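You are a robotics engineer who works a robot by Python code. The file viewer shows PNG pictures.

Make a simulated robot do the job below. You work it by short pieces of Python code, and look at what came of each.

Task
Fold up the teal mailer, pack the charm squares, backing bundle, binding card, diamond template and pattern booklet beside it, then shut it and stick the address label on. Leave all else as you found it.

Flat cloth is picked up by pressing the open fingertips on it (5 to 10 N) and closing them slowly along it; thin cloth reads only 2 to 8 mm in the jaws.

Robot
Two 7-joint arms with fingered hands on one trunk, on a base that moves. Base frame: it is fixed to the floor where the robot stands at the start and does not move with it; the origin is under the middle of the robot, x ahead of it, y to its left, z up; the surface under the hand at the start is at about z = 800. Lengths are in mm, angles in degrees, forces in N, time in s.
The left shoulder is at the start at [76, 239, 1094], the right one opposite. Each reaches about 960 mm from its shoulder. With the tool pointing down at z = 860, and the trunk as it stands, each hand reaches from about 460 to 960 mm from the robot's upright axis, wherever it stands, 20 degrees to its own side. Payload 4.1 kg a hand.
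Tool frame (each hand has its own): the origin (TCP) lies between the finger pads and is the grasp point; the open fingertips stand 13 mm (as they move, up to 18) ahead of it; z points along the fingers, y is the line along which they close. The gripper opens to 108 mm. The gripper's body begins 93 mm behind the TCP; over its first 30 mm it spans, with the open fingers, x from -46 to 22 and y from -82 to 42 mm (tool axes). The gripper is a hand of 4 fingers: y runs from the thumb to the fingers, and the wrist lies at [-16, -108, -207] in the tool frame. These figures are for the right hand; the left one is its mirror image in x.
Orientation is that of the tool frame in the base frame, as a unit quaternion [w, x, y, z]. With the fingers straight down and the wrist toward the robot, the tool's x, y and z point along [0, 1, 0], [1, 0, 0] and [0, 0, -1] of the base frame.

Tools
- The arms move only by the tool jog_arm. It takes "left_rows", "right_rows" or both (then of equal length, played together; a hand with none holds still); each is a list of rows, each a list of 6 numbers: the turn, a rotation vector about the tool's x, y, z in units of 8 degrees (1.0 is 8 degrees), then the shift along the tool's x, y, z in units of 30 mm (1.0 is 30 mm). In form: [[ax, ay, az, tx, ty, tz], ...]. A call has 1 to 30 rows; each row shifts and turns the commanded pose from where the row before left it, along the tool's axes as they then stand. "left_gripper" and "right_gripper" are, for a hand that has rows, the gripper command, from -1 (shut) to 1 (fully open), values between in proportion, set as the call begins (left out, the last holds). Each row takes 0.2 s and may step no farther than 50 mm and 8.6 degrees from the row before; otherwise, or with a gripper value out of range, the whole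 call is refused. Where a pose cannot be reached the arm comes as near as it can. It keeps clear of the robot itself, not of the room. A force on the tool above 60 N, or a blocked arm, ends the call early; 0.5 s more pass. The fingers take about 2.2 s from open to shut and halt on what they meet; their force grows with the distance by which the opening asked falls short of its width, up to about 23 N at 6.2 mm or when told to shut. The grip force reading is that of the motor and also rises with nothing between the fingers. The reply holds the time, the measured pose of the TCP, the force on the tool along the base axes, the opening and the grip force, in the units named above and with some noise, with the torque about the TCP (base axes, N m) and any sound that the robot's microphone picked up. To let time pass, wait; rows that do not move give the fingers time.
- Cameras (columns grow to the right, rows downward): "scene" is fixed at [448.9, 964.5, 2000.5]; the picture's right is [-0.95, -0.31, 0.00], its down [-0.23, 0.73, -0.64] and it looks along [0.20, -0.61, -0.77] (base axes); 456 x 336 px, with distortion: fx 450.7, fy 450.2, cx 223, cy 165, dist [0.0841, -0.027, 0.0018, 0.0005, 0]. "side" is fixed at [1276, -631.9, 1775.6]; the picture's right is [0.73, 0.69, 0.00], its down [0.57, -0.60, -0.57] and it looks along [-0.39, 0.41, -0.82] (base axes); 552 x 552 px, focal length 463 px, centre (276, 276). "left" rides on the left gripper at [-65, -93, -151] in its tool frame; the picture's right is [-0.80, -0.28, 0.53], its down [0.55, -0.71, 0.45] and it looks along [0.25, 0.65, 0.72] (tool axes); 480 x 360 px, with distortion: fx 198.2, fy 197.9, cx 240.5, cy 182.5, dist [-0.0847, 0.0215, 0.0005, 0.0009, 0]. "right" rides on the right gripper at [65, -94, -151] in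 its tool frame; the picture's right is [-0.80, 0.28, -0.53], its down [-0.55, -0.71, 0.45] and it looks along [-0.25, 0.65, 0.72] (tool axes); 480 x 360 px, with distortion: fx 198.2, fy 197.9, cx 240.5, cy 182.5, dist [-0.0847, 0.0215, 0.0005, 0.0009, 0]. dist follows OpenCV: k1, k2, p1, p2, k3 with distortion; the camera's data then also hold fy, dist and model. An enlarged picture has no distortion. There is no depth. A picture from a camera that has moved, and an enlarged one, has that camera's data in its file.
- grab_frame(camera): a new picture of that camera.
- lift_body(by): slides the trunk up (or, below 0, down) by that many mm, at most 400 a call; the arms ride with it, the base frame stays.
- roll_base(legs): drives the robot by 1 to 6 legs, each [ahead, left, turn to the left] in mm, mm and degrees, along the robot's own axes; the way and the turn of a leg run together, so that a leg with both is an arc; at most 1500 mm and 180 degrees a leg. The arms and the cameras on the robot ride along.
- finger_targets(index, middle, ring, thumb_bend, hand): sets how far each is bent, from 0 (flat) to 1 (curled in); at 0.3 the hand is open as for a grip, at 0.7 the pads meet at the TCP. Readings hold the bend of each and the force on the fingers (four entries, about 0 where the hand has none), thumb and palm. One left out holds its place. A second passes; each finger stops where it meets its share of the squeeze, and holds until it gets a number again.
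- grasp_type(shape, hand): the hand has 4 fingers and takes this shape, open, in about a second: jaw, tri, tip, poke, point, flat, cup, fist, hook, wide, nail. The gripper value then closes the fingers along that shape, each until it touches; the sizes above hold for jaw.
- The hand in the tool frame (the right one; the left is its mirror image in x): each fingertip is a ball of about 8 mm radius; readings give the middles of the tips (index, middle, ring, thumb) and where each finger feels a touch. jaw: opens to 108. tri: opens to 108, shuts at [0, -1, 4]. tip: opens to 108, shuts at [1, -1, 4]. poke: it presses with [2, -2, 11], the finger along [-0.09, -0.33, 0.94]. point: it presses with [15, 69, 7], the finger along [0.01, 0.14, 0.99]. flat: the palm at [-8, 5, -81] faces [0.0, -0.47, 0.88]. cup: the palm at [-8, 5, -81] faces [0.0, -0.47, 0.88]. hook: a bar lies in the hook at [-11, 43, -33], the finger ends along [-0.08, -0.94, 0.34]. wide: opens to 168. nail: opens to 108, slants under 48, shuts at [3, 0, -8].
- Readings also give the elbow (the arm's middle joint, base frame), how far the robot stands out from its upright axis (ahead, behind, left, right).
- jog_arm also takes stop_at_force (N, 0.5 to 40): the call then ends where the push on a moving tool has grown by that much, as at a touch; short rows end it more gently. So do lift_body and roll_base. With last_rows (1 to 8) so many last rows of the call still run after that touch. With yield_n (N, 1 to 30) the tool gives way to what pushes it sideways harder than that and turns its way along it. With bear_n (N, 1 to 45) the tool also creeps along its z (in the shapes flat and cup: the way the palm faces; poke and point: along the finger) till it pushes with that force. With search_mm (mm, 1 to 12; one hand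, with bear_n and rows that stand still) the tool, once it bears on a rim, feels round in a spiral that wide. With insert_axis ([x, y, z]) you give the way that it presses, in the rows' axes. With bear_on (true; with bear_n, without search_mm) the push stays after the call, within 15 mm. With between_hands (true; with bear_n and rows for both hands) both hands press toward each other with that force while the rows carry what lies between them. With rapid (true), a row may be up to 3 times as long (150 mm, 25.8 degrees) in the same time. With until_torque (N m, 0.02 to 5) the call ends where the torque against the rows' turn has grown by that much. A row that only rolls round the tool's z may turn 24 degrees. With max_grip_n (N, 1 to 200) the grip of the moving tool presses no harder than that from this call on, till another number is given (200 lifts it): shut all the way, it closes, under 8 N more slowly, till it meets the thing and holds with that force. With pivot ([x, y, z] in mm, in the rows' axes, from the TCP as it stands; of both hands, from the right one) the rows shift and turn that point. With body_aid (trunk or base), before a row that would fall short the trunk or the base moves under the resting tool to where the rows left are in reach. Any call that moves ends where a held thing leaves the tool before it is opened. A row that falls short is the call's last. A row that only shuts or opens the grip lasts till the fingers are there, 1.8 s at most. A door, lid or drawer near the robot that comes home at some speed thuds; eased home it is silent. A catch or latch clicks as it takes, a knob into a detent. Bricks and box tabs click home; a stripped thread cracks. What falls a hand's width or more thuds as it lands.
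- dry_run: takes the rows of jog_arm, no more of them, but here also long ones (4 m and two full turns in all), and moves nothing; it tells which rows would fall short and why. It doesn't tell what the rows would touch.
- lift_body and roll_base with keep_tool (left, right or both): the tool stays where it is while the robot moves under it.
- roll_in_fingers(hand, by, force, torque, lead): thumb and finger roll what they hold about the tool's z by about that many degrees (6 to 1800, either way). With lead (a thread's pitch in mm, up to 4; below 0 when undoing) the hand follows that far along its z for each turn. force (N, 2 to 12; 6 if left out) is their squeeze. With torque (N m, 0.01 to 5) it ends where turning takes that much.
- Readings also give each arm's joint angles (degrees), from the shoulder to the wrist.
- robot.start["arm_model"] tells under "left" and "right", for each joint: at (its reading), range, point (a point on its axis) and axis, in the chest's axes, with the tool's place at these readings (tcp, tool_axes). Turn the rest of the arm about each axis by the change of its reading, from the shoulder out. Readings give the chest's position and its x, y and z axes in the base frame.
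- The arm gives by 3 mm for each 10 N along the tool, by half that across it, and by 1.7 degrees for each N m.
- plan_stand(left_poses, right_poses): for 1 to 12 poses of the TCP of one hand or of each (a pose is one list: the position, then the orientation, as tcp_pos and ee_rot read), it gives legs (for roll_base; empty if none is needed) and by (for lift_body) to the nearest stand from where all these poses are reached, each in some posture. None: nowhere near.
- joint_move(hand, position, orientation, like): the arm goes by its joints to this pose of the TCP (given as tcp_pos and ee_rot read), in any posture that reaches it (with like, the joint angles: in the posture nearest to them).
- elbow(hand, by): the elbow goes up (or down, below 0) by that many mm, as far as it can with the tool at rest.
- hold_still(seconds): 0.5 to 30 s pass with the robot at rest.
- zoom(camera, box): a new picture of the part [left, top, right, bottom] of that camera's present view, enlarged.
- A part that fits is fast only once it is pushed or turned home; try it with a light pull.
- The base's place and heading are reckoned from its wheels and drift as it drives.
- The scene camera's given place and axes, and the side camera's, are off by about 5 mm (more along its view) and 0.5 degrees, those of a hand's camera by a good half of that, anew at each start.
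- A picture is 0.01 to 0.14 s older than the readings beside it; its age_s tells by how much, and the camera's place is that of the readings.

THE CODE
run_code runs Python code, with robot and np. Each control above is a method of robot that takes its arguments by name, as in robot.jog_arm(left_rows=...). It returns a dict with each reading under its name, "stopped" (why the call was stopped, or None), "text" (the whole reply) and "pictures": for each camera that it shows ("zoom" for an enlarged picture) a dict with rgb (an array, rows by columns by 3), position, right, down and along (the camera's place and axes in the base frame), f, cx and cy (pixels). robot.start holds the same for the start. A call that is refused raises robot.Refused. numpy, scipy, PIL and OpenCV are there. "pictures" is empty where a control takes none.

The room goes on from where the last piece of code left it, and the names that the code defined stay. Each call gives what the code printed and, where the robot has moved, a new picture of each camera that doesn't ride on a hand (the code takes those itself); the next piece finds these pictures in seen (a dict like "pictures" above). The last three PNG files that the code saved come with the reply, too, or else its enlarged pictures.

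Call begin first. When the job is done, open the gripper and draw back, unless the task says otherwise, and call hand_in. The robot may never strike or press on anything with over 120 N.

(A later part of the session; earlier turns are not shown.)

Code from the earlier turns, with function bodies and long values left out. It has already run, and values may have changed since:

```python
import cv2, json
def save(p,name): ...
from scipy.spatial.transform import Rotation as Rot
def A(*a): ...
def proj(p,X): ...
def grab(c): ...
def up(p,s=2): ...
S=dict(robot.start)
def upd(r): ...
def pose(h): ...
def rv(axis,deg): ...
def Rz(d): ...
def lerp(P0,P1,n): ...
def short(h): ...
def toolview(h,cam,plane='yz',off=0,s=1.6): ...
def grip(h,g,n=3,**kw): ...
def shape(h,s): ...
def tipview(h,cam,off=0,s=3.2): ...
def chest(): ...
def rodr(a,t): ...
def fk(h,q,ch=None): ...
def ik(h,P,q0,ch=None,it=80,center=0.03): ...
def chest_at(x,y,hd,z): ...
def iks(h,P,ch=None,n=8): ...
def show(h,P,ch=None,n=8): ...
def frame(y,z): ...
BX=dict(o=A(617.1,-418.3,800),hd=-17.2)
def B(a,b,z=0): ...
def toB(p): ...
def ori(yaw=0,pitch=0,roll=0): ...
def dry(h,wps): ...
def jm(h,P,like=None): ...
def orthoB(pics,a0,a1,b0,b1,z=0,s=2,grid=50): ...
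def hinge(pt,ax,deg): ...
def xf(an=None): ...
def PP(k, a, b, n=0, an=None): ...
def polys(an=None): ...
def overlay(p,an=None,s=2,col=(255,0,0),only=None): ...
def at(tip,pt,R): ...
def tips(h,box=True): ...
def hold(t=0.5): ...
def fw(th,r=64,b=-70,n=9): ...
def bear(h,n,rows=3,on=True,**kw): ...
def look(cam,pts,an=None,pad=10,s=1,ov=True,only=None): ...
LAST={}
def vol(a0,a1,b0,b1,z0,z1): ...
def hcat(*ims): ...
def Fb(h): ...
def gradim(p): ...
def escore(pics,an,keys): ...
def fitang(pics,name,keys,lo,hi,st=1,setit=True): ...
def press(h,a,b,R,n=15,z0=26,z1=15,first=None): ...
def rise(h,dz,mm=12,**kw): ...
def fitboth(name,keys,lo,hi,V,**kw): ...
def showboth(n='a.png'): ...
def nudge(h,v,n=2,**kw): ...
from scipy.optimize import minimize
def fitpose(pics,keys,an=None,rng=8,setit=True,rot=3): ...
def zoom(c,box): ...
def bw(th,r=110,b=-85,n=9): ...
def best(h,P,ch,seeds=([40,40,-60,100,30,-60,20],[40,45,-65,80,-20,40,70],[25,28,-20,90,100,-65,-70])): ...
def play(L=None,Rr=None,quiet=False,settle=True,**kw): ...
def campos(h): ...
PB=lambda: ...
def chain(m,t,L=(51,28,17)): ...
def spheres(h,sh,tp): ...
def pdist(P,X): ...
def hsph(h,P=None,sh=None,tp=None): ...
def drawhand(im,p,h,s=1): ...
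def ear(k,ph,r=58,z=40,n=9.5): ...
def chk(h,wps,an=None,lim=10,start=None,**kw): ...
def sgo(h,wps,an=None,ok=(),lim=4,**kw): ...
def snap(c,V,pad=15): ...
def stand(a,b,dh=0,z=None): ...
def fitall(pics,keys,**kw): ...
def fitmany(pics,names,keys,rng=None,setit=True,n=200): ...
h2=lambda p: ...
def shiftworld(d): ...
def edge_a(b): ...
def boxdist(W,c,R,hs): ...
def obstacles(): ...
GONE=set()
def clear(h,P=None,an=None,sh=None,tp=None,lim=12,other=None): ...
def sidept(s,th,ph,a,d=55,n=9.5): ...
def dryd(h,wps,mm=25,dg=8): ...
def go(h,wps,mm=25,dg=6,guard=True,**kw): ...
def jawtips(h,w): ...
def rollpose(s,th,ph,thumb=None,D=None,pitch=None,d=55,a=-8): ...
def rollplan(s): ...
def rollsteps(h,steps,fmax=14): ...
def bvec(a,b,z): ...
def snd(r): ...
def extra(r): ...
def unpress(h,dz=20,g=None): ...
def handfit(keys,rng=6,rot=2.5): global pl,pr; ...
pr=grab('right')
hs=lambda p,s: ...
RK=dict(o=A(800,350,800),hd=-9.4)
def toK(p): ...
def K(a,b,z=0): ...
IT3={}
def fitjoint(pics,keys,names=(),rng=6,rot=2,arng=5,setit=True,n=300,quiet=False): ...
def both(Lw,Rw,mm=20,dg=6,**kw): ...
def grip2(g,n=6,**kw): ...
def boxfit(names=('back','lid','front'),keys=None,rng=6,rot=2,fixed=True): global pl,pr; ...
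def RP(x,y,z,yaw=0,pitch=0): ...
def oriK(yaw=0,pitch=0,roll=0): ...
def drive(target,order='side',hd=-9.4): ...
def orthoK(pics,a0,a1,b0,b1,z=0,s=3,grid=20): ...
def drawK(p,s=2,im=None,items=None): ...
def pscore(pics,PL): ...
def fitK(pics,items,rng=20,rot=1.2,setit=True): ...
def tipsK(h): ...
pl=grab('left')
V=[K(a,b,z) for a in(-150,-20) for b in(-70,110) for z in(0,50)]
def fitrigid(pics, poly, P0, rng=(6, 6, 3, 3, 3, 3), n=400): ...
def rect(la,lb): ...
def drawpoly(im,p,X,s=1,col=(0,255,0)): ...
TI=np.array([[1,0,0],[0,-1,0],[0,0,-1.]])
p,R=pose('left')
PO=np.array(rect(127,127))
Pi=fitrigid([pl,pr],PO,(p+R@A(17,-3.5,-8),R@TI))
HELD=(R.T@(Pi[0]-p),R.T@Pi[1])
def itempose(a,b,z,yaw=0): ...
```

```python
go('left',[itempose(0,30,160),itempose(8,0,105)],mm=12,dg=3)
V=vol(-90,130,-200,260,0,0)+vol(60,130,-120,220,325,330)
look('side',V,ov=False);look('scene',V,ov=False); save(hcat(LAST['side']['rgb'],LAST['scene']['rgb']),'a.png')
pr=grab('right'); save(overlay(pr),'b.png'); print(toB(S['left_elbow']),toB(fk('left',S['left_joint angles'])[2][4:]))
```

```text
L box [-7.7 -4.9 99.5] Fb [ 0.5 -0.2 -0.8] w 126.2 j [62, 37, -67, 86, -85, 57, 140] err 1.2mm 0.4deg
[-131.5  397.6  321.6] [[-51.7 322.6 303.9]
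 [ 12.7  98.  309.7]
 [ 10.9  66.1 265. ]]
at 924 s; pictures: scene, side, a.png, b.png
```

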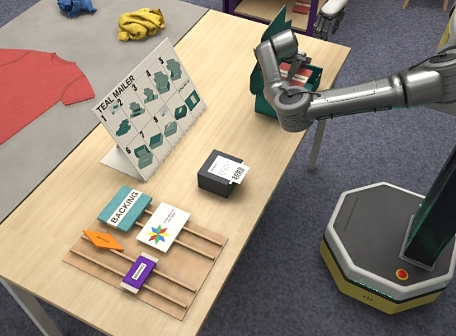

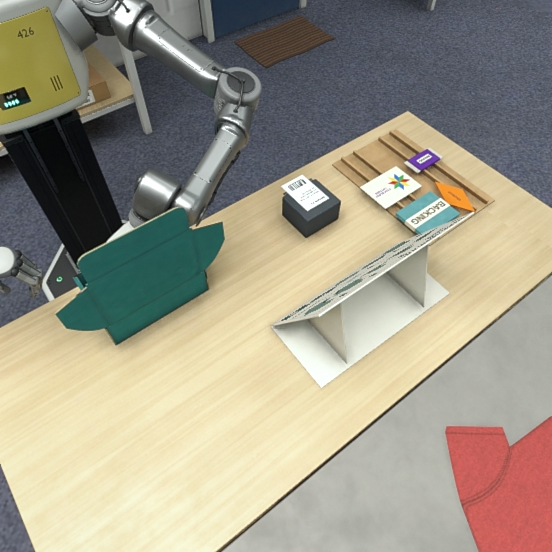

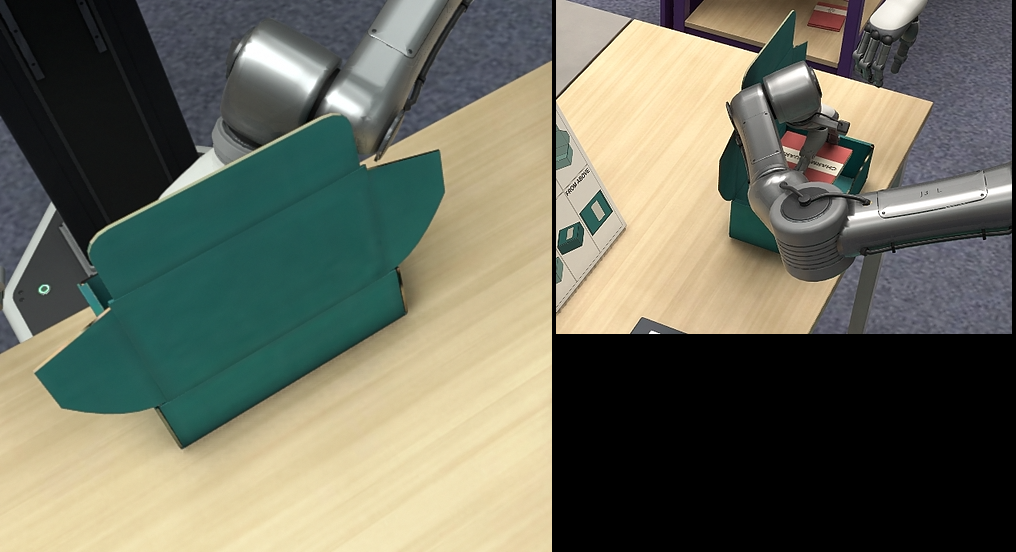

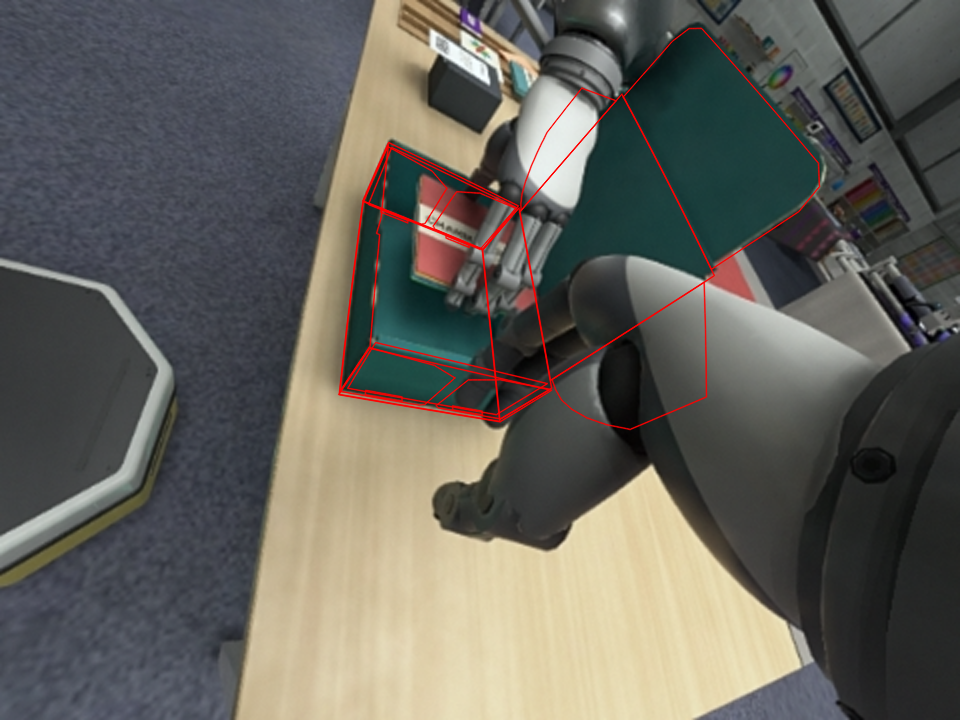

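```python
def ax6(h,q=None):
    p,R,pts,axs=fk(h,S[h+'_joint angles'] if q is None else q); return np.round(axs[5]@Rz(BX['hd']),2).tolist(),toB(pts[5]),toB(pts[3])
print(ax6('left'))
for q0 in ([88,43,-122,92,-16,18,88],[75,40,-95,90,-50,35,115],[45,30,-47,100,70,-70,-31]):
    q,e,_=ik('left',pose('left'),q0,center=0); print(q,e,ax6('left',q))
r=upd(robot.elbow(hand='left',by=150)); hold(); print(short('left'),ax6('left'))
look('side',V,ov=False);look('scene',V,ov=False); save(hcat(LAST['side']['rgb'],LAST['scene']['rgb']),'a.png')
```

```text
([0.77, 0.5, -0.39], array([ 12.7,  98. , 309.7]), array([-131.1,  396.8,  322.8]))
[  97.4   37.3 -125.6   94.1  -12.9   17.8   97.5] 9.142281966817763e-13 ([0.14, 0.8, -0.58], array([ 15.7,  97.4, 308.7]), array([-95.3, 338. , 516.3]))
[  83.7   40.6 -102.2   87.3  -53.7   32.3  127.9] 1.4213803980017063e-12 ([0.62, 0.63, -0.47], array([ 15.7,  97.4, 308.7]), array([-101.6,  378.2,  444. ]))
[ 47.7  28.5 -47.1 107.6  71.3 -76.6 -18.9] 1.0926605453154506e-12 ([-0.95, -0.24, 0.21], array([ 15.8,  97.4, 308.8]), array([-172.6,  372.8,  226.5]))
L p=[ 598.9 -411.8  900. ] F=[ 1.3 -0.5 -0.6] w=125.3 j=[90, 40, -112, 90, -42, 26, 120] ([0.51, 0.69, -0.51], array([ 13.3,  98.5, 311.3]), array([-98.3, 367.4, 474.9]))
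at 926 s; pictures: scene, side, a.png
```

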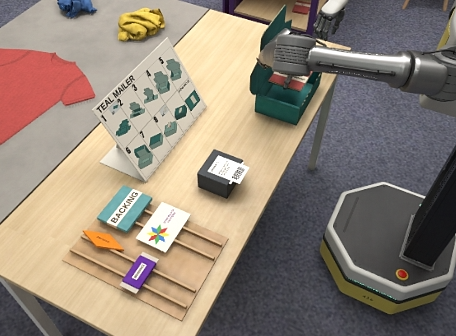

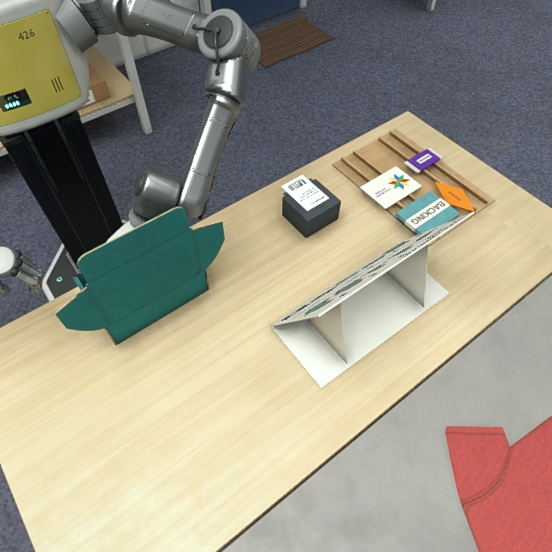

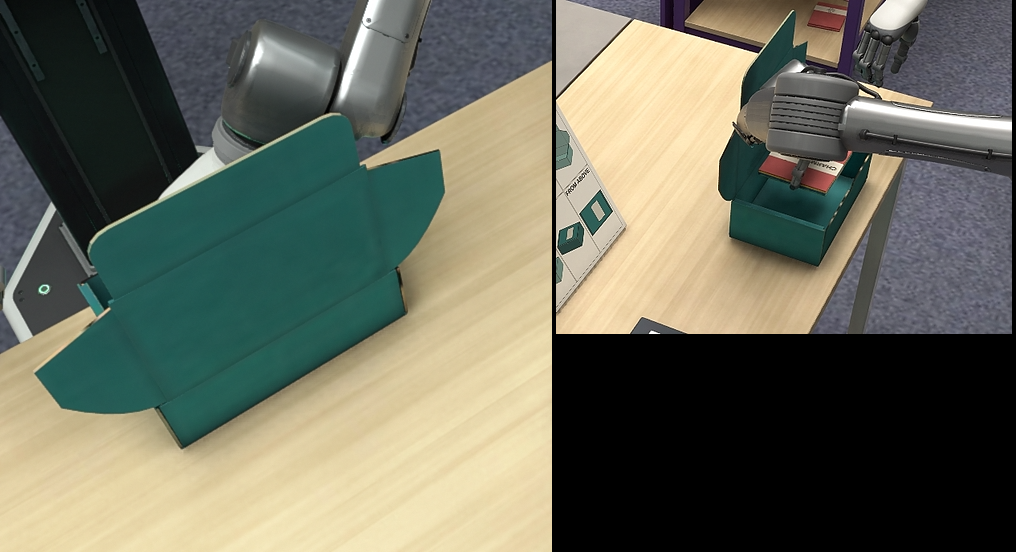

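```python
r=upd(robot.elbow(hand='left',by=45)); hold(); print(short('left'),ax6('left'))
go('left',itempose(11,0,45),mm=10); print(ax6('left'))
r=go('left',itempose(11,0,10),mm=2.5,stop_at_force=4,guard=False); print(tips('left'),S['left_finger forces'])
save(overlay(grab('right'),s=1),'b.png'); save(overlay(grab('left'),s=2),'a.png')
```

```text
L p=[ 598.8 -411.9  900. ] F=[ 0.3 -0.3 -1.1] w=125.3 j=[98, 38, -125, 95, -15, 18, 100] ([0.18, 0.8, -0.58], array([ 13.1,  97.2, 310.7]), array([-96.5, 341. , 514.8]))
L box [-5.3 -2.7 39.6] Fb [0.5 0.9 0.2] w 125.8 j [90, 35, -124, 90, -15, 17, 96] err 1.5mm 0.3deg
([0.11, 0.81, -0.58], array([ 17.8,  99. , 249.4]), array([-89.8, 336.9, 461.4]))
  !! stopped in row 12 (left hand): the force on the tool changed by as much as was asked; the commanded pose now lies on the row's line, as far along as the tool got []
L box [-5.3 -3.8 16.3] Fb [ 0.9  0.7 -0.4] w 125.9 j [88, 34, -124, 88, -16, 16, 94] err 12.5mm 0.2deg
[[-15.9 -72.2  13.9]
 [  1.3 -69.7  12.2]
 [ 19.8 -70.3  15.8]
 [  5.7  69.   21.2]] [7.1, 5.3, 3.6, 0.1, 15.3, 0.0]
at 933 s; pictures: scene, side, b.png, a.png
```

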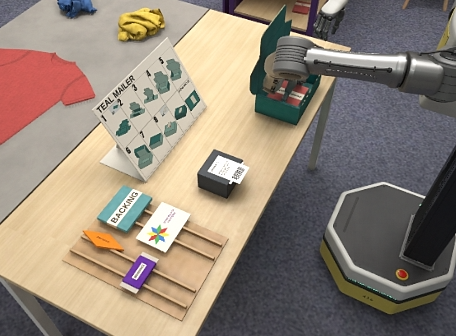

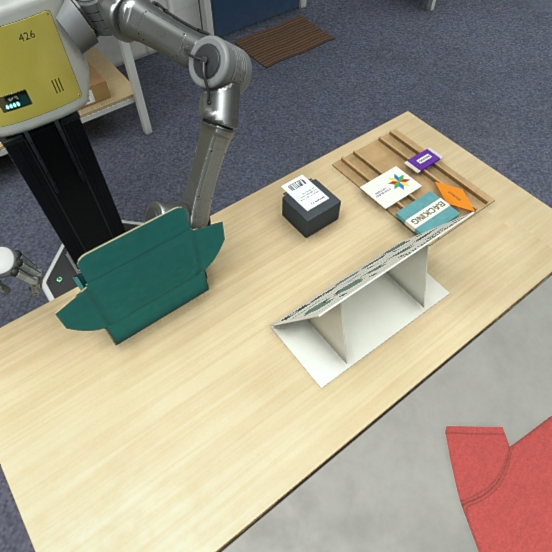

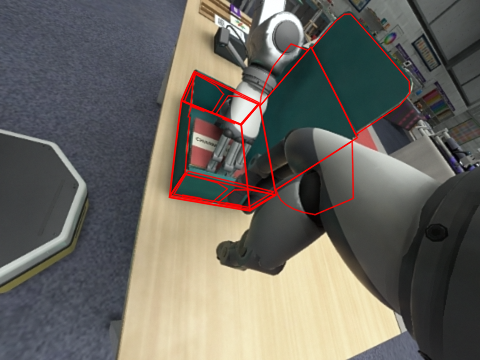

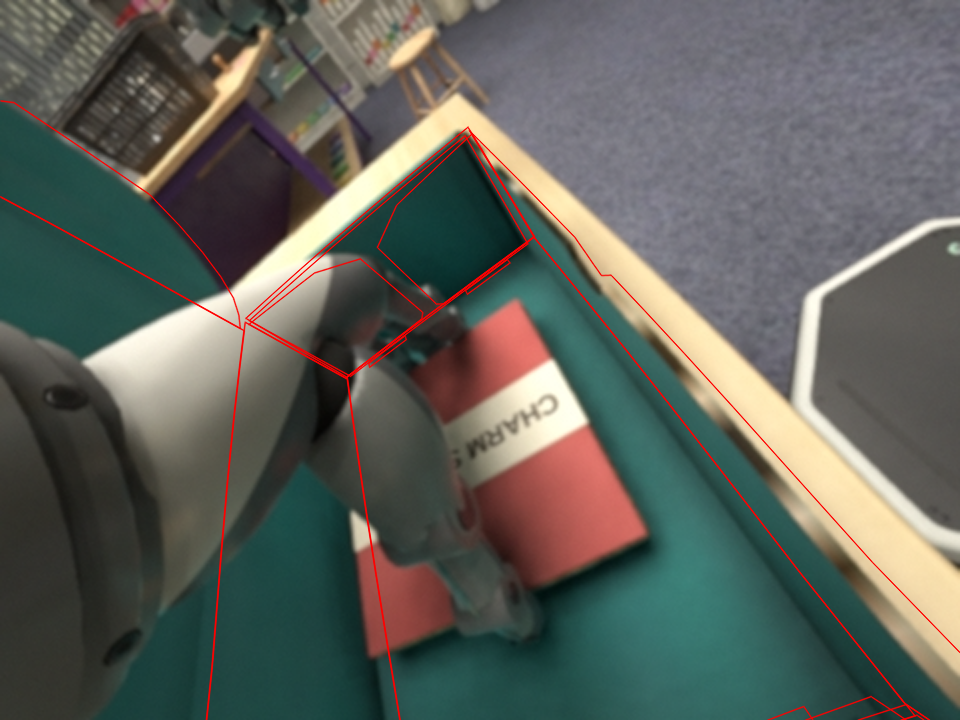

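```python
def pivot(h,pt,axis,deg,**kw):
    p,R=pose(h); Q=rv(axis,deg); return go(h,(A(pt)+Q@(p-A(pt)),Q@R),**kw)
pivot('left',tips('left',False)[1],bvec(1,0,0),-3,mm=2,dg=1,quiet=True); print(tips('left'))
r=grip('left',0.72,5,max_grip_n=200); print(S['left_finger forces'])
rise('left',115,mm=12,quiet=True)
go('left',(B(-40,130,180),ori(-75,0)),quiet=True)
GONE.add('ch')
boxfit(names=(),rng=6,rot=2,fixed=False)
Pi=fitrigid([pl,pr],PO,(B(11,0,13),Rz(BX['hd'])),rng=(8,8,2,.5,.5,4)); print(toB(Pi[0]))
save(hcat(drawpoly(pl['rgb'].copy(),pl,Pi[0]+PO@Pi[1].T),drawpoly(pr['rgb'].copy(),pr,Pi[0]+PO@Pi[1].T)),'b.png')
```

```text
[[-16.5 -72.1  13.3]
 [  0.6 -69.7  11.5]
 [ 19.1 -70.1  15.2]
 [  4.7  68.3  13.1]]
[0.1, 0.0, 0.1, 0.0, 0.1, 0.0]
(array([ 610.1, -403.3,  800. ]), -9.77, {}, 0.46)
fit [-3.3 -8.1  1.1  0.  -0.  -1.6] 0.94
[ 7.7 -8.1 14.1]
at 942 s; pictures: scene, side, a.png, b.png
```

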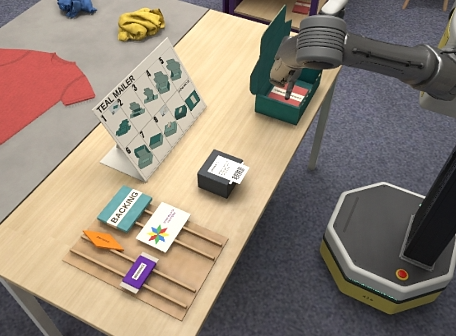

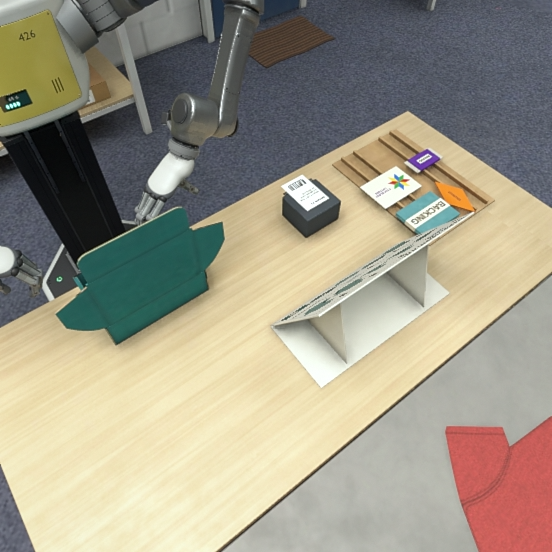

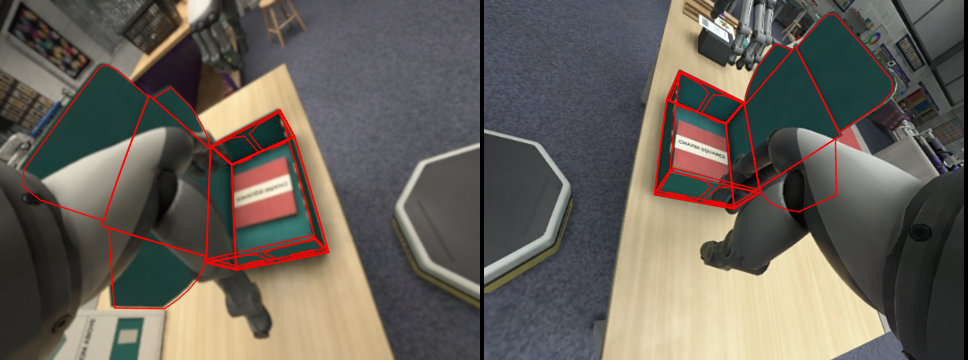

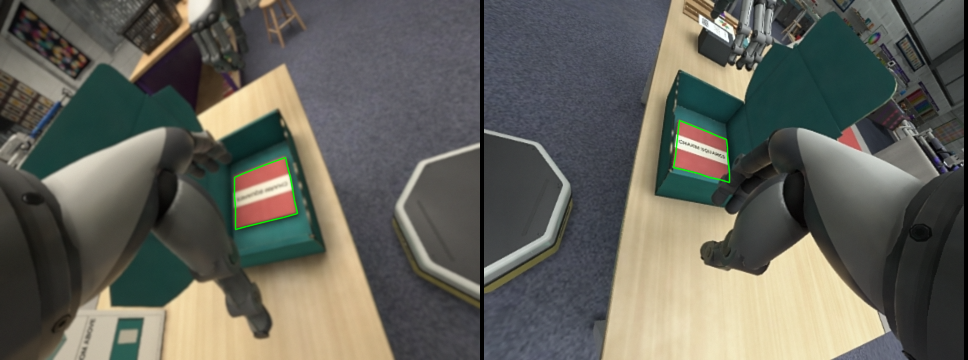

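```python
def to_rack(a=-480,b=-160):
    both(RP(450,170,1040,-70,0),RP(340,-330,1060,55,10),mm=30,dg=7,quiet=True)
    drive(K(a,b))
to_rack()
go('left',(K(110,110,150),oriK(-70,-5))); pl=grab('left')
go('left',(K(184,20,130),oriK(-90,0))); pl2=grab('left')
IT3={k:v+A(0,0,2) for k,v in IT3.items()}
fitK([pl,pl2],['di','ba','bk','bi'],rng=14); RK['o']=RK['o']+A(1.5,1.5,0)
save(hcat(drawK(pl,1),drawK(pl2,1)),'a.png')
```

```text
[292.7, 255.7, -11.4]
L box [172.7 874.  149. ] Fb [-0.1  0.3  0.4] w 145.1 j [92, 75, -122, 95, -32, 32, 107] err 3.1mm 0.4deg
L box [244.4 783.2 129.9] Fb [ 0.5 -0.5  0.1] w 145.1 j [84, 57, -111, 74, -24, 47, 88] err 0.6mm 0.5deg
[800.6 331.3 800. ] -10.41 0.73
at 957 s; pictures: scene, side, a.png
```

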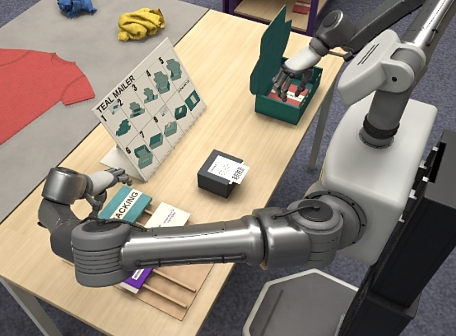

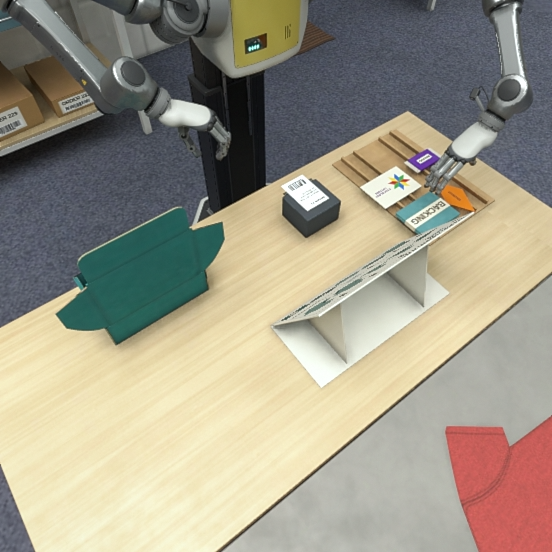

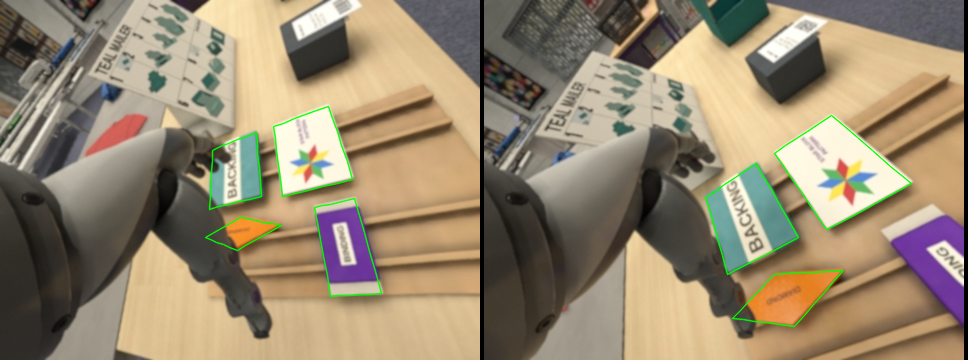

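```python
grip('left',0.84,3)
Rg=oriK(-90,0)
go('left',(K(179,-32.5,60),Rg),mm=12); 
r=go('left',(K(179,-32.5,17),Rg),mm=4,stop_at_force=5,guard=False); go('left',(K(179,-32.5,17),Rg),mm=3,stop_at_force=5,guard=False,quiet=True); print(tipsK('left'),S['left_finger forces'])
if abs(toK(pose('left')[0])[2]-17)<3:
    r=grip('left',-1,7,max_grip_n=14); print(S['left_gripper_width'],S['left_finger forces'],S['left_contact_force'],S.get('left_touch'))
    if S['left_gripper_width']>128:
        rise('left',20,mm=4,quiet=True); print(S['left_gripper_width'],S['left_finger forces'],S['left_mean force'],S.get('left_touch'))
V=[K(a,b,z) for a in(120,260) for b in(-120,110) for z in(0,60)]
save(up(snap('left',V),1),'a.png'); save(hcat(look('side',V,ov=False),look('scene',V,ov=False)),'b.png')
```

```text
L box [241.4 723.5  57.9] Fb [-0.1 -0.4 -0.7] w 153.4 j [79, 47, -111, 70, -24, 41, 87] err 2.6mm 0.3deg
L box [244.1 723.1  19.2] Fb [-0.3  1.4  0.7] w 153.8 j [75, 44, -110, 65, -23, 42, 84] err 2.5mm 0.5deg
[[ 171.6 -117.2   28.1]
 [ 188.3 -117.2   27.5]
 [ 206.  -119.    31.4]
 [ 188.5   52.2   29.1]] [0.0, 0.0, 0.0, 0.0, 0.6, 0.0]
137.1 [2.6, 2.0, 0.0, 0.0, 4.4, 0.0] [0.1, 1.2, 3.3] [[-10.1, 61.2, -36.3], [9.8, 63.6, -22.9], None, [8.4, -77.1, -7.8]]
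  !! stopped in row 5 (left hand): the held thing left the tool; the commanded pose is now the measured one []
91.2 [7.2, 4.8, 0.1, 0.0, 7.1, 0.0] [-0.62, -1.48, 5.15] [[-9.2, 47.1, -13.4], [9.9, 48.1, -7.5], None, [7.1, -55.9, 8.2]]
at 969 s; pictures: scene, side, a.png, b.png
```

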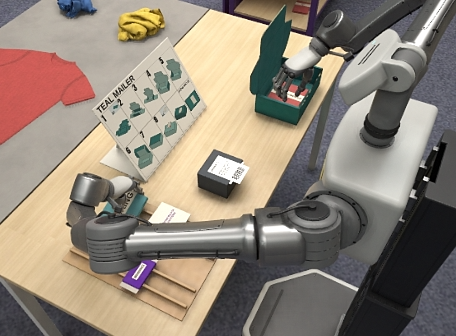

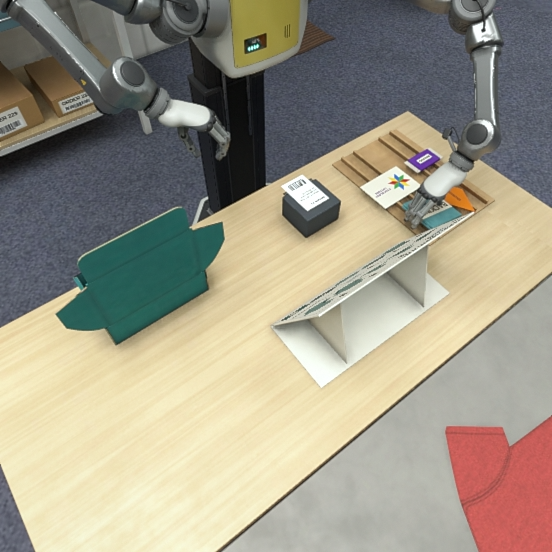

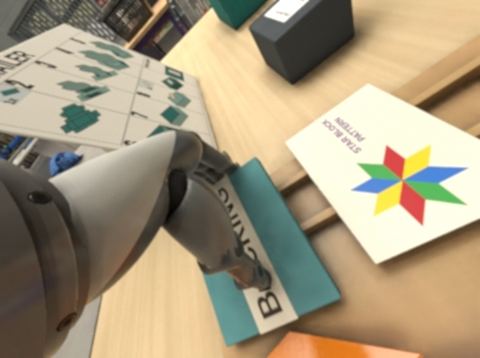

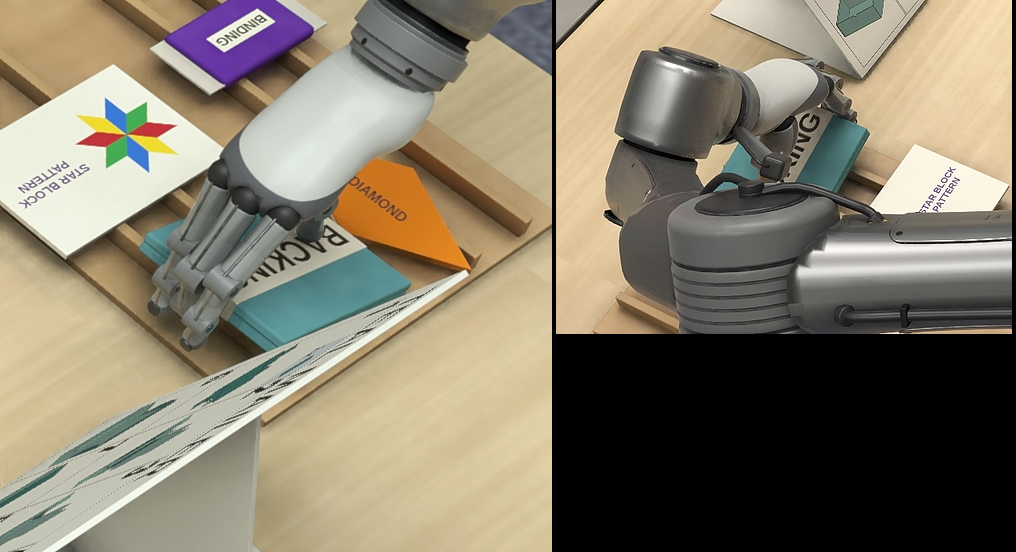

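```python
for g in (0.3,0.5,0.7,0.95):
    r=grip('left',g,3); print(S['left_gripper_width'],S['left_finger forces'])
rise('left',60,mm=10,quiet=True)
go('left',(K(170,30,130),oriK(-85,0)),quiet=True); pl=grab('left')
save(drawK(pl,2),'a.png'); save(hcat(look('side',V,ov=False),look('scene',V,ov=False)),'b.png')
```

```text
108.3 [0.0, 0.1, 0.1, 0.0, 0.6, 0.1]
126.0 [0.0, 0.1, 0.0, 0.0, 0.2, 0.1]
142.9 [0.0, 0.1, 0.1, 0.1, 0.0, 0.1]
164.4 [0.0, 0.1, 0.1, 0.0, 0.0, 0.0]
at 979 s; pictures: scene, side, a.png, b.png
```

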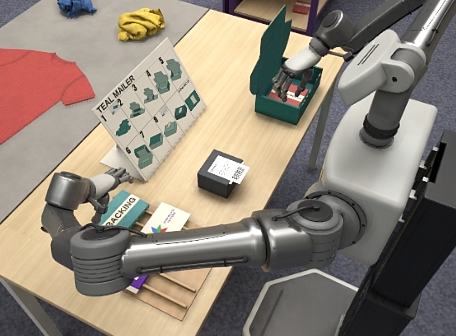

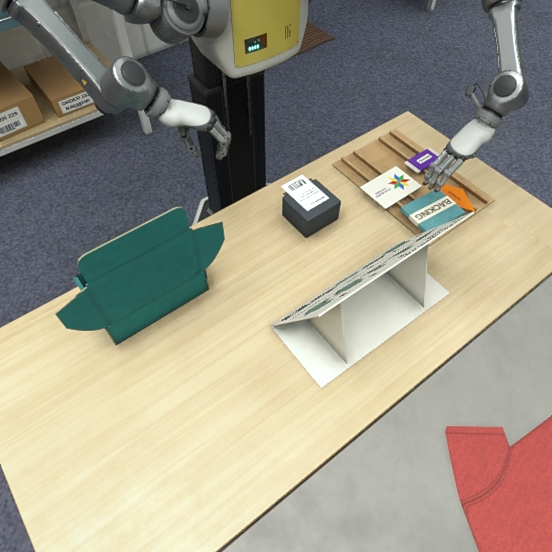

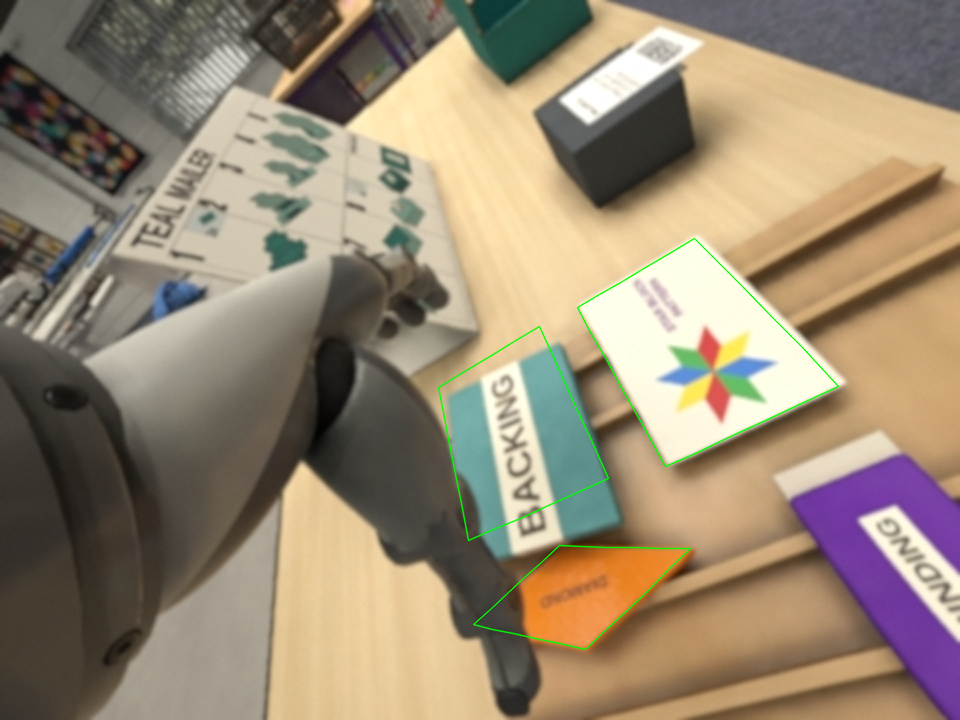

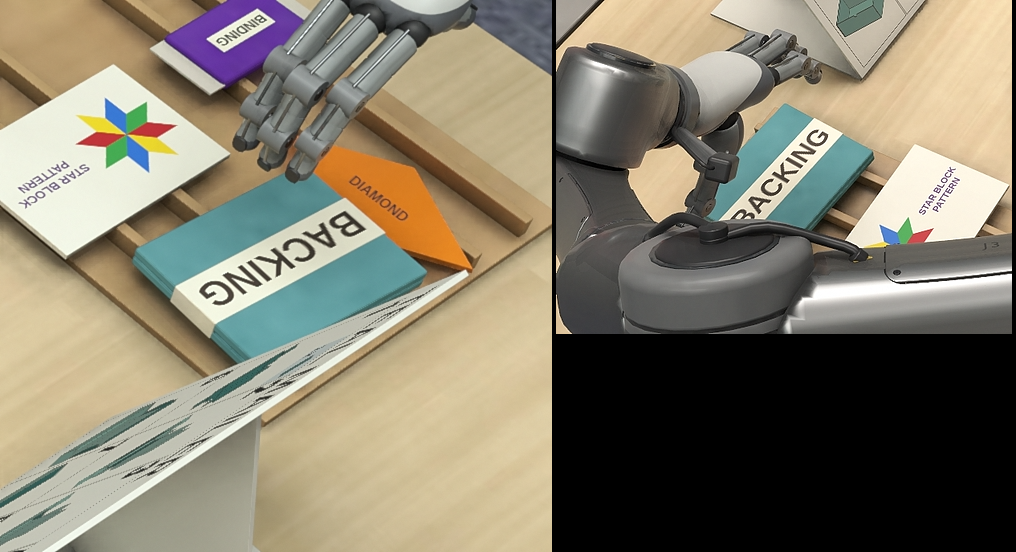

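```python
PO=np.array(rect(109,140))
go('left',(K(150,70,110),oriK(-75,-5)),quiet=True); pl2=grab('left')
fitK([pl,pl2],['di','bk','bi'],rng=4,rot=.6)
Pi=fitrigid([pl,pl2],PO,(K(193,-11,29),Rz(RK['hd'])),rng=(6,6,2,1.5,1,4))
cb=toK(Pi[0]); yb=np.degrees(np.arctan2(Pi[1][1,0],Pi[1][0,0]))-RK['hd']; print(cb,yb)
save(hcat(drawpoly(drawK(pl,1,items=['di','bk','bi']),pl,Pi[0]+PO@Pi[1].T,col=(255,0,0)),drawpoly(drawK(pl2,1,items=['di','bk','bi']),pl2,Pi[0]+PO@Pi[1].T,col=(255,0,0))),'a.png')
RK['o']=K(1,3,0)
WG={}
for g in (0.9,0.85,0.8,0.75,0.7,0.65,0.6):
    grip('left',g,3); t=np.array(S['left_fingertips']); WG[g]=t; print(g,S['left_gripper_width'],t[:,1:].tolist())
```

```text
[800.1 333.3 800. ] -10.53 0.69
fit [ 0.  -0.6  1.3 -0.7 -0.3 -4.3] 0.7
[193.  -11.6  30.3] -4.310636251399881
0.9 160.0 [[86.3, -14.6], [87.4, -14.8], [88.1, -19.3], [-88.1, -15.1]]
0.85 155.4 [[85.4, -12.4], [85.5, -12.4], [86.3, -16.1], [-86.1, -12.2]]
0.8 151.3 [[82.4, -11.9], [83.6, -11.5], [83.7, -14.8], [-82.7, -11.1]]
0.75 147.4 [[81.1, -9.3], [80.3, -8.2], [82.2, -13.7], [-82.0, -9.1]]
0.7 144.1 [[79.0, -7.7], [78.6, -6.9], [80.4, -11.0], [-79.7, -6.0]]
0.65 138.6 [[76.0, -6.3], [77.0, -4.6], [77.3, -8.9], [-77.3, -4.8]]
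0.6 134.7 [[74.7, -4.8], [74.7, -3.6], [75.0, -7.8], [-74.7, -5.8]]
at 988 s; pictures: scene, side, a.png
```

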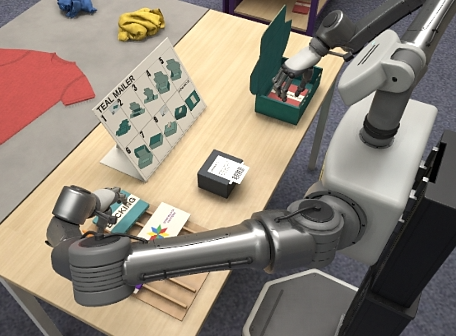

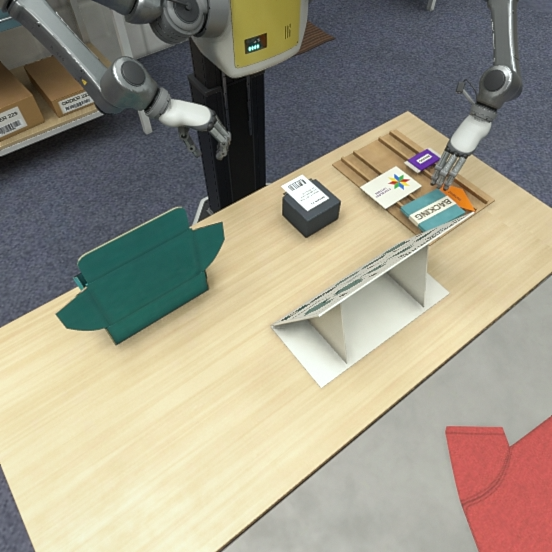

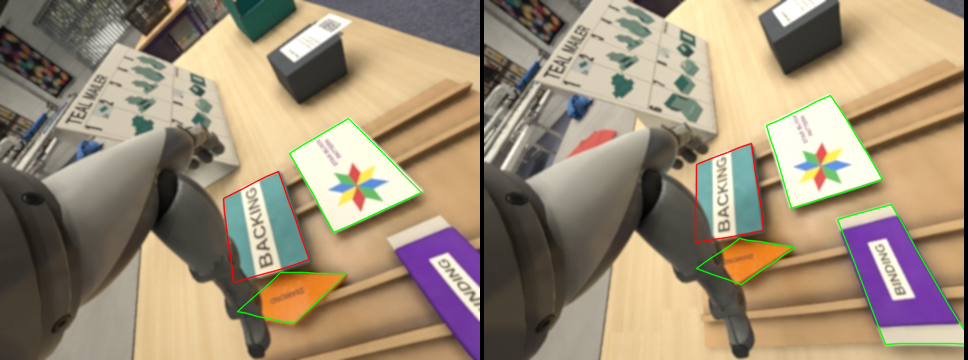

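```python
def tipz(h='left'):
    t=np.array(S[h+'_fingertips']); return (t[0,2]+t[1,2]+2*t[3,2])/4
def wideclose(c,Rg,zt,gs,fmax=12,frame=K):
    # c: TCP a,b ; keeps the tips at height zt while closing
    for g in gs:
        zz=np.interp(g,[.4,.6,.65,.7,.75,.8,.85,.9,1],[.7,-4.6,-5.4,-6.8,-9,-11.2,-12.4,-14.8,-17.5])
        p,R=pose('left'); tgt=frame(c[0],c[1],zt+zz)
        go('left',(tgt,Rg),mm=1.2,quiet=True,guard=False,settle=False); grip('left',g,3,max_grip_n=fmax)
        t=tips('left',False); print(g,S['left_gripper_width'],S['left_finger forces'],(t[:,2]-800).round(1),S.get('left_touch') if max(S['left_finger forces'])>.5 else '')
        f=S['left_finger forces']
        if f[4]>1.5 and sum(f[:3])>1.5: return True
    return False
grip('left',0.87,3)
Rg=oriK(-90+yb,0); c=A(cb[0],cb[1],0)+Rz(yb)@A(-12,0,0)
go('left',(K(c[0],c[1],50),Rg),mm=12,quiet=True)
go('left',(K(c[0],c[1],26-13),Rg),mm=4,stop_at_force=5,guard=False,quiet=True); go('left',(K(c[0],c[1],26-13),Rg),mm=2,quiet=True,guard=False); print(tipsK('left'),S['left_finger forces'])
if max(S['left_finger forces'])<.4:
    ok=wideclose(c,Rg,26,(0.8,0.75,0.7,0.66,0.62))
save(up(snap('left',V),2),'a.png'); save(look('side',V,ov=False),'b.png')
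```

```text
[[167.3 -95.6  25.9]
 [184.6 -97.   25.6]
 [202.6 -99.8  29. ]
 [198.6  75.2  26.9]] [0.0, 0.0, 0.0, 0.1, 0.4, 0.1]
at 1000 s; pictures: scene, side, a.png, b.png
```

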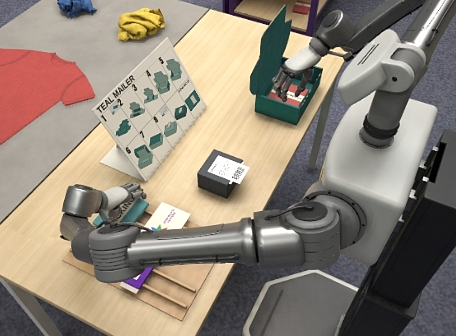

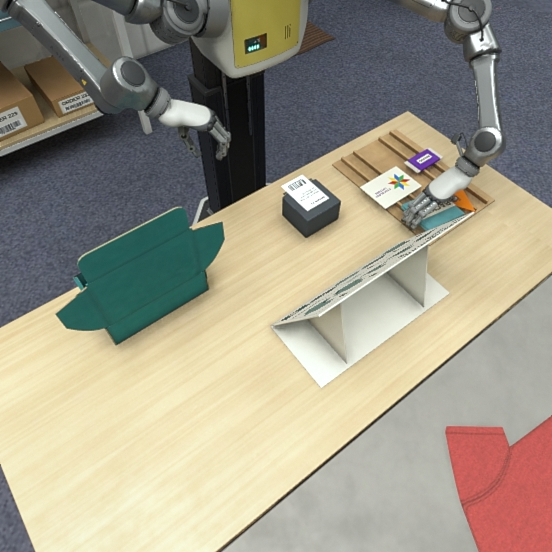

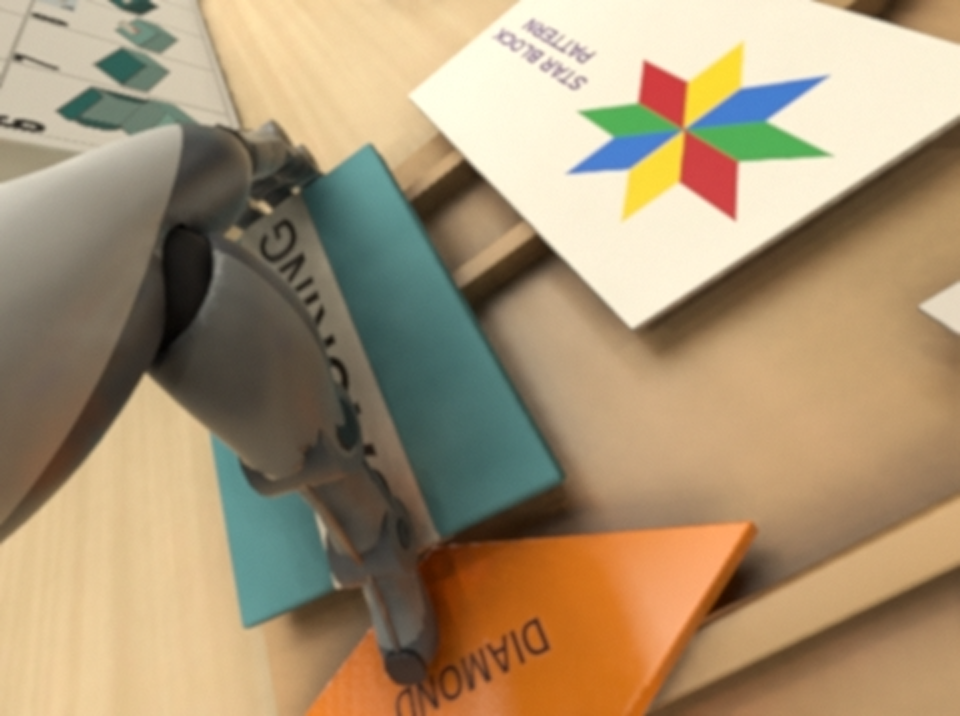

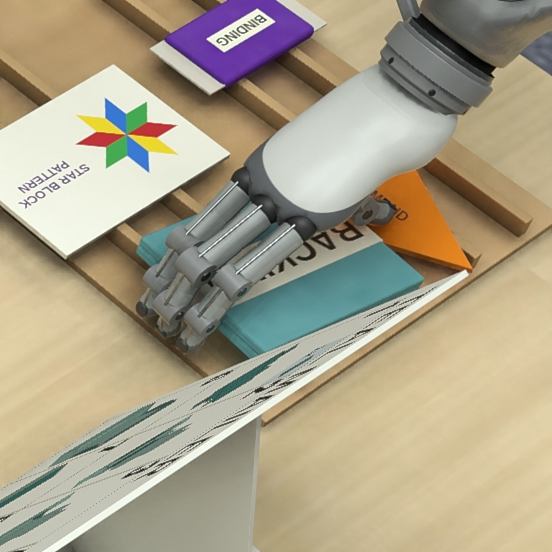

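```python
hold(); print(S['left_finger forces'],S.get('left_touch'),S['left_fingertips'])
pl=grab('left'); Pi2=fitrigid([pl,LAST['left']],PO,Pi,rng=(4,5,4,8,2,3)); print(toK(Pi2[0]+PO@Pi2[1].T))
save(drawpoly(up(LAST['left'],2).copy(),LAST['left'],Pi2[0]+PO@Pi2[1].T,2),'a.png')
save(look('scene',[K(a,b,z) for a in(150,240) for b in(-100,100) for z in(0,100)],ov=False,s=2),'b.png')
```

```text
[0.0, 0.1, 0.0, 0.0, 0.5, 0.1] [None, None, None, [8.7, -79.2, -9.1]] [[-7.5, 85.7, -13.6], [9.8, 85.8, -13.3], [28.0, 87.2, -16.8], [9.4, -85.2, -12.5]]
fit [-2.   3.7  5.8 -6.6  0.5 -0.4] 0.68
[[250.3  54.   26.9]
 [238.9 -84.4  44.8]
 [130.3 -75.4  45.2]
 [141.7  63.   27.3]]
at 1001 s; pictures: scene, side, a.png, b.png
```

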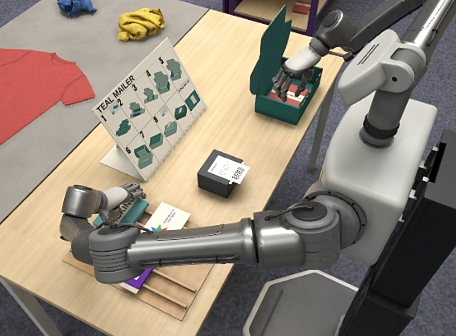

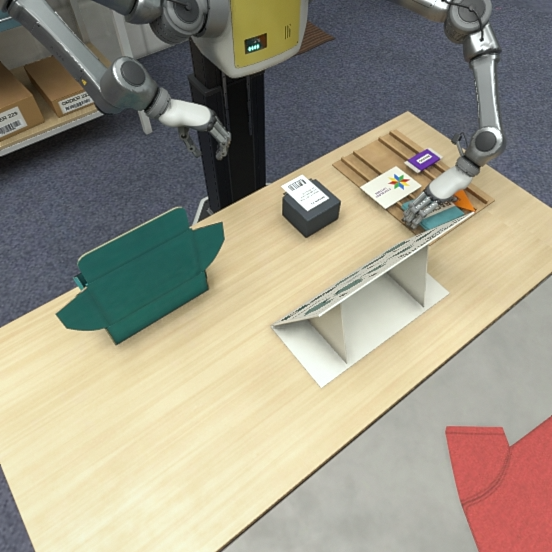

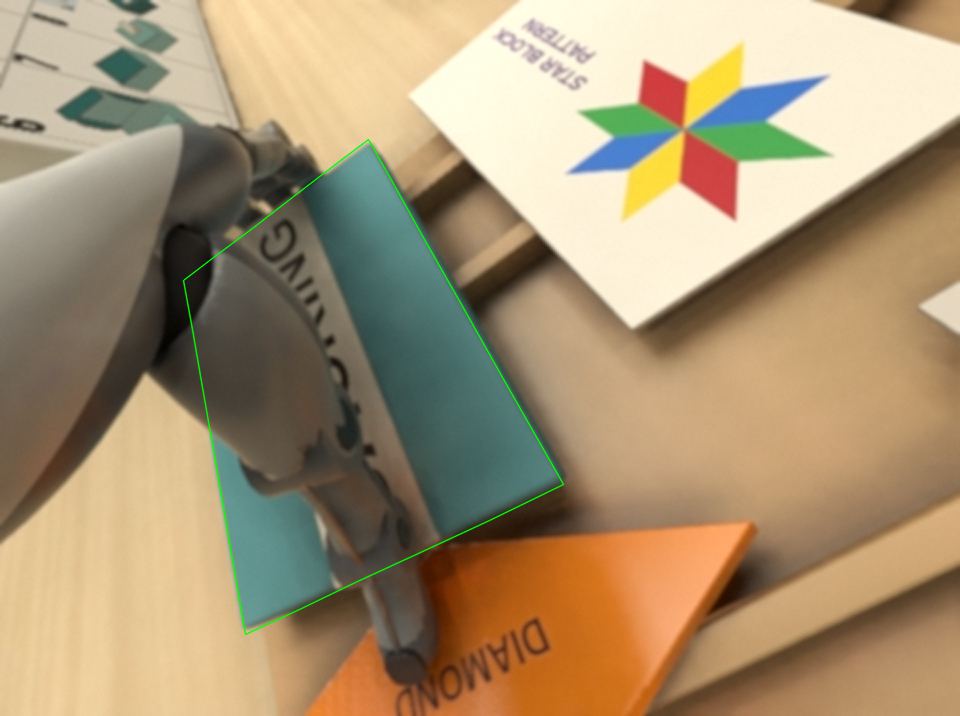

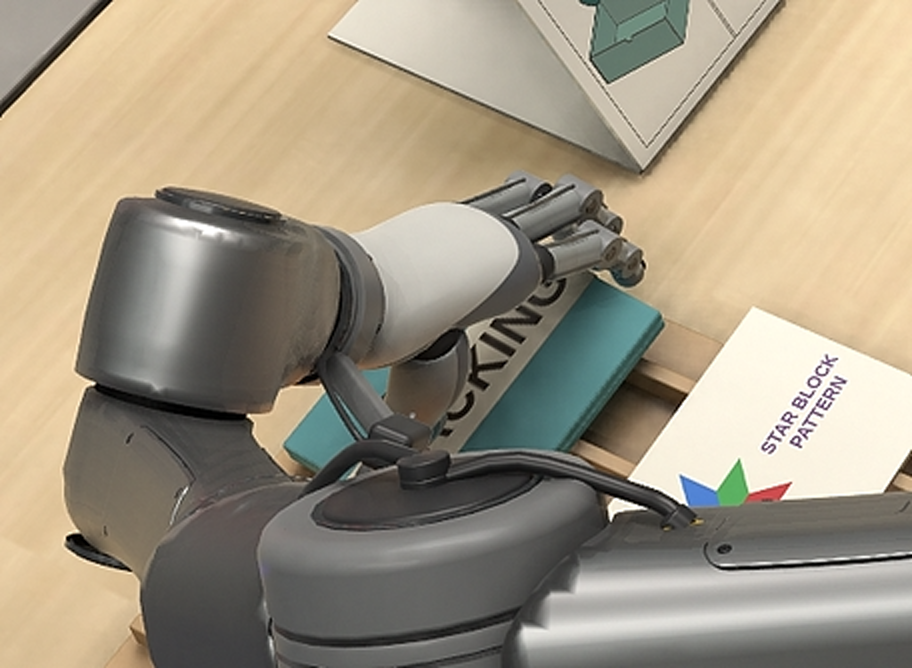

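```python
def drawtips(p,h,s=2):
    im=up(p,s).copy(); W=tips(h,False); uv=(proj(p,W)+.5)*s-.5; dep=(W-p['position'])@A(p['along'])
    for X,(u,v) in zip(W,uv):
        d=(X-p['position']); d/=np.linalg.norm(d); e1=np.cross(d,[0,0,1.]); e1/=np.linalg.norm(e1); e2=np.cross(d,e1); t=np.linspace(0,6.29,30)[:,None]
        drawpoly(im,p,X+8*(np.cos(t)*e1+np.sin(t)*e2),s,(255,255,0))
    return im
T=tips('left',False)
p=snap('left',[T[3]+A(x,y,0) for x in(-25,25) for y in(-30,20)],pad=5); save(drawtips(p,'left'),'a.png')
p=snap('left',[T[0]+A(x,y,z) for x in(-20,45) for y in(-20,20) for z in(0,20)],pad=5); save(drawtips(p,'left'),'b.png')
print(p['position'],toK(p['position']))
```

```text
[939.3 400.8 964.4] [123.5  88.7 164.4]
at 1001 s; pictures: a.png, b.png
```

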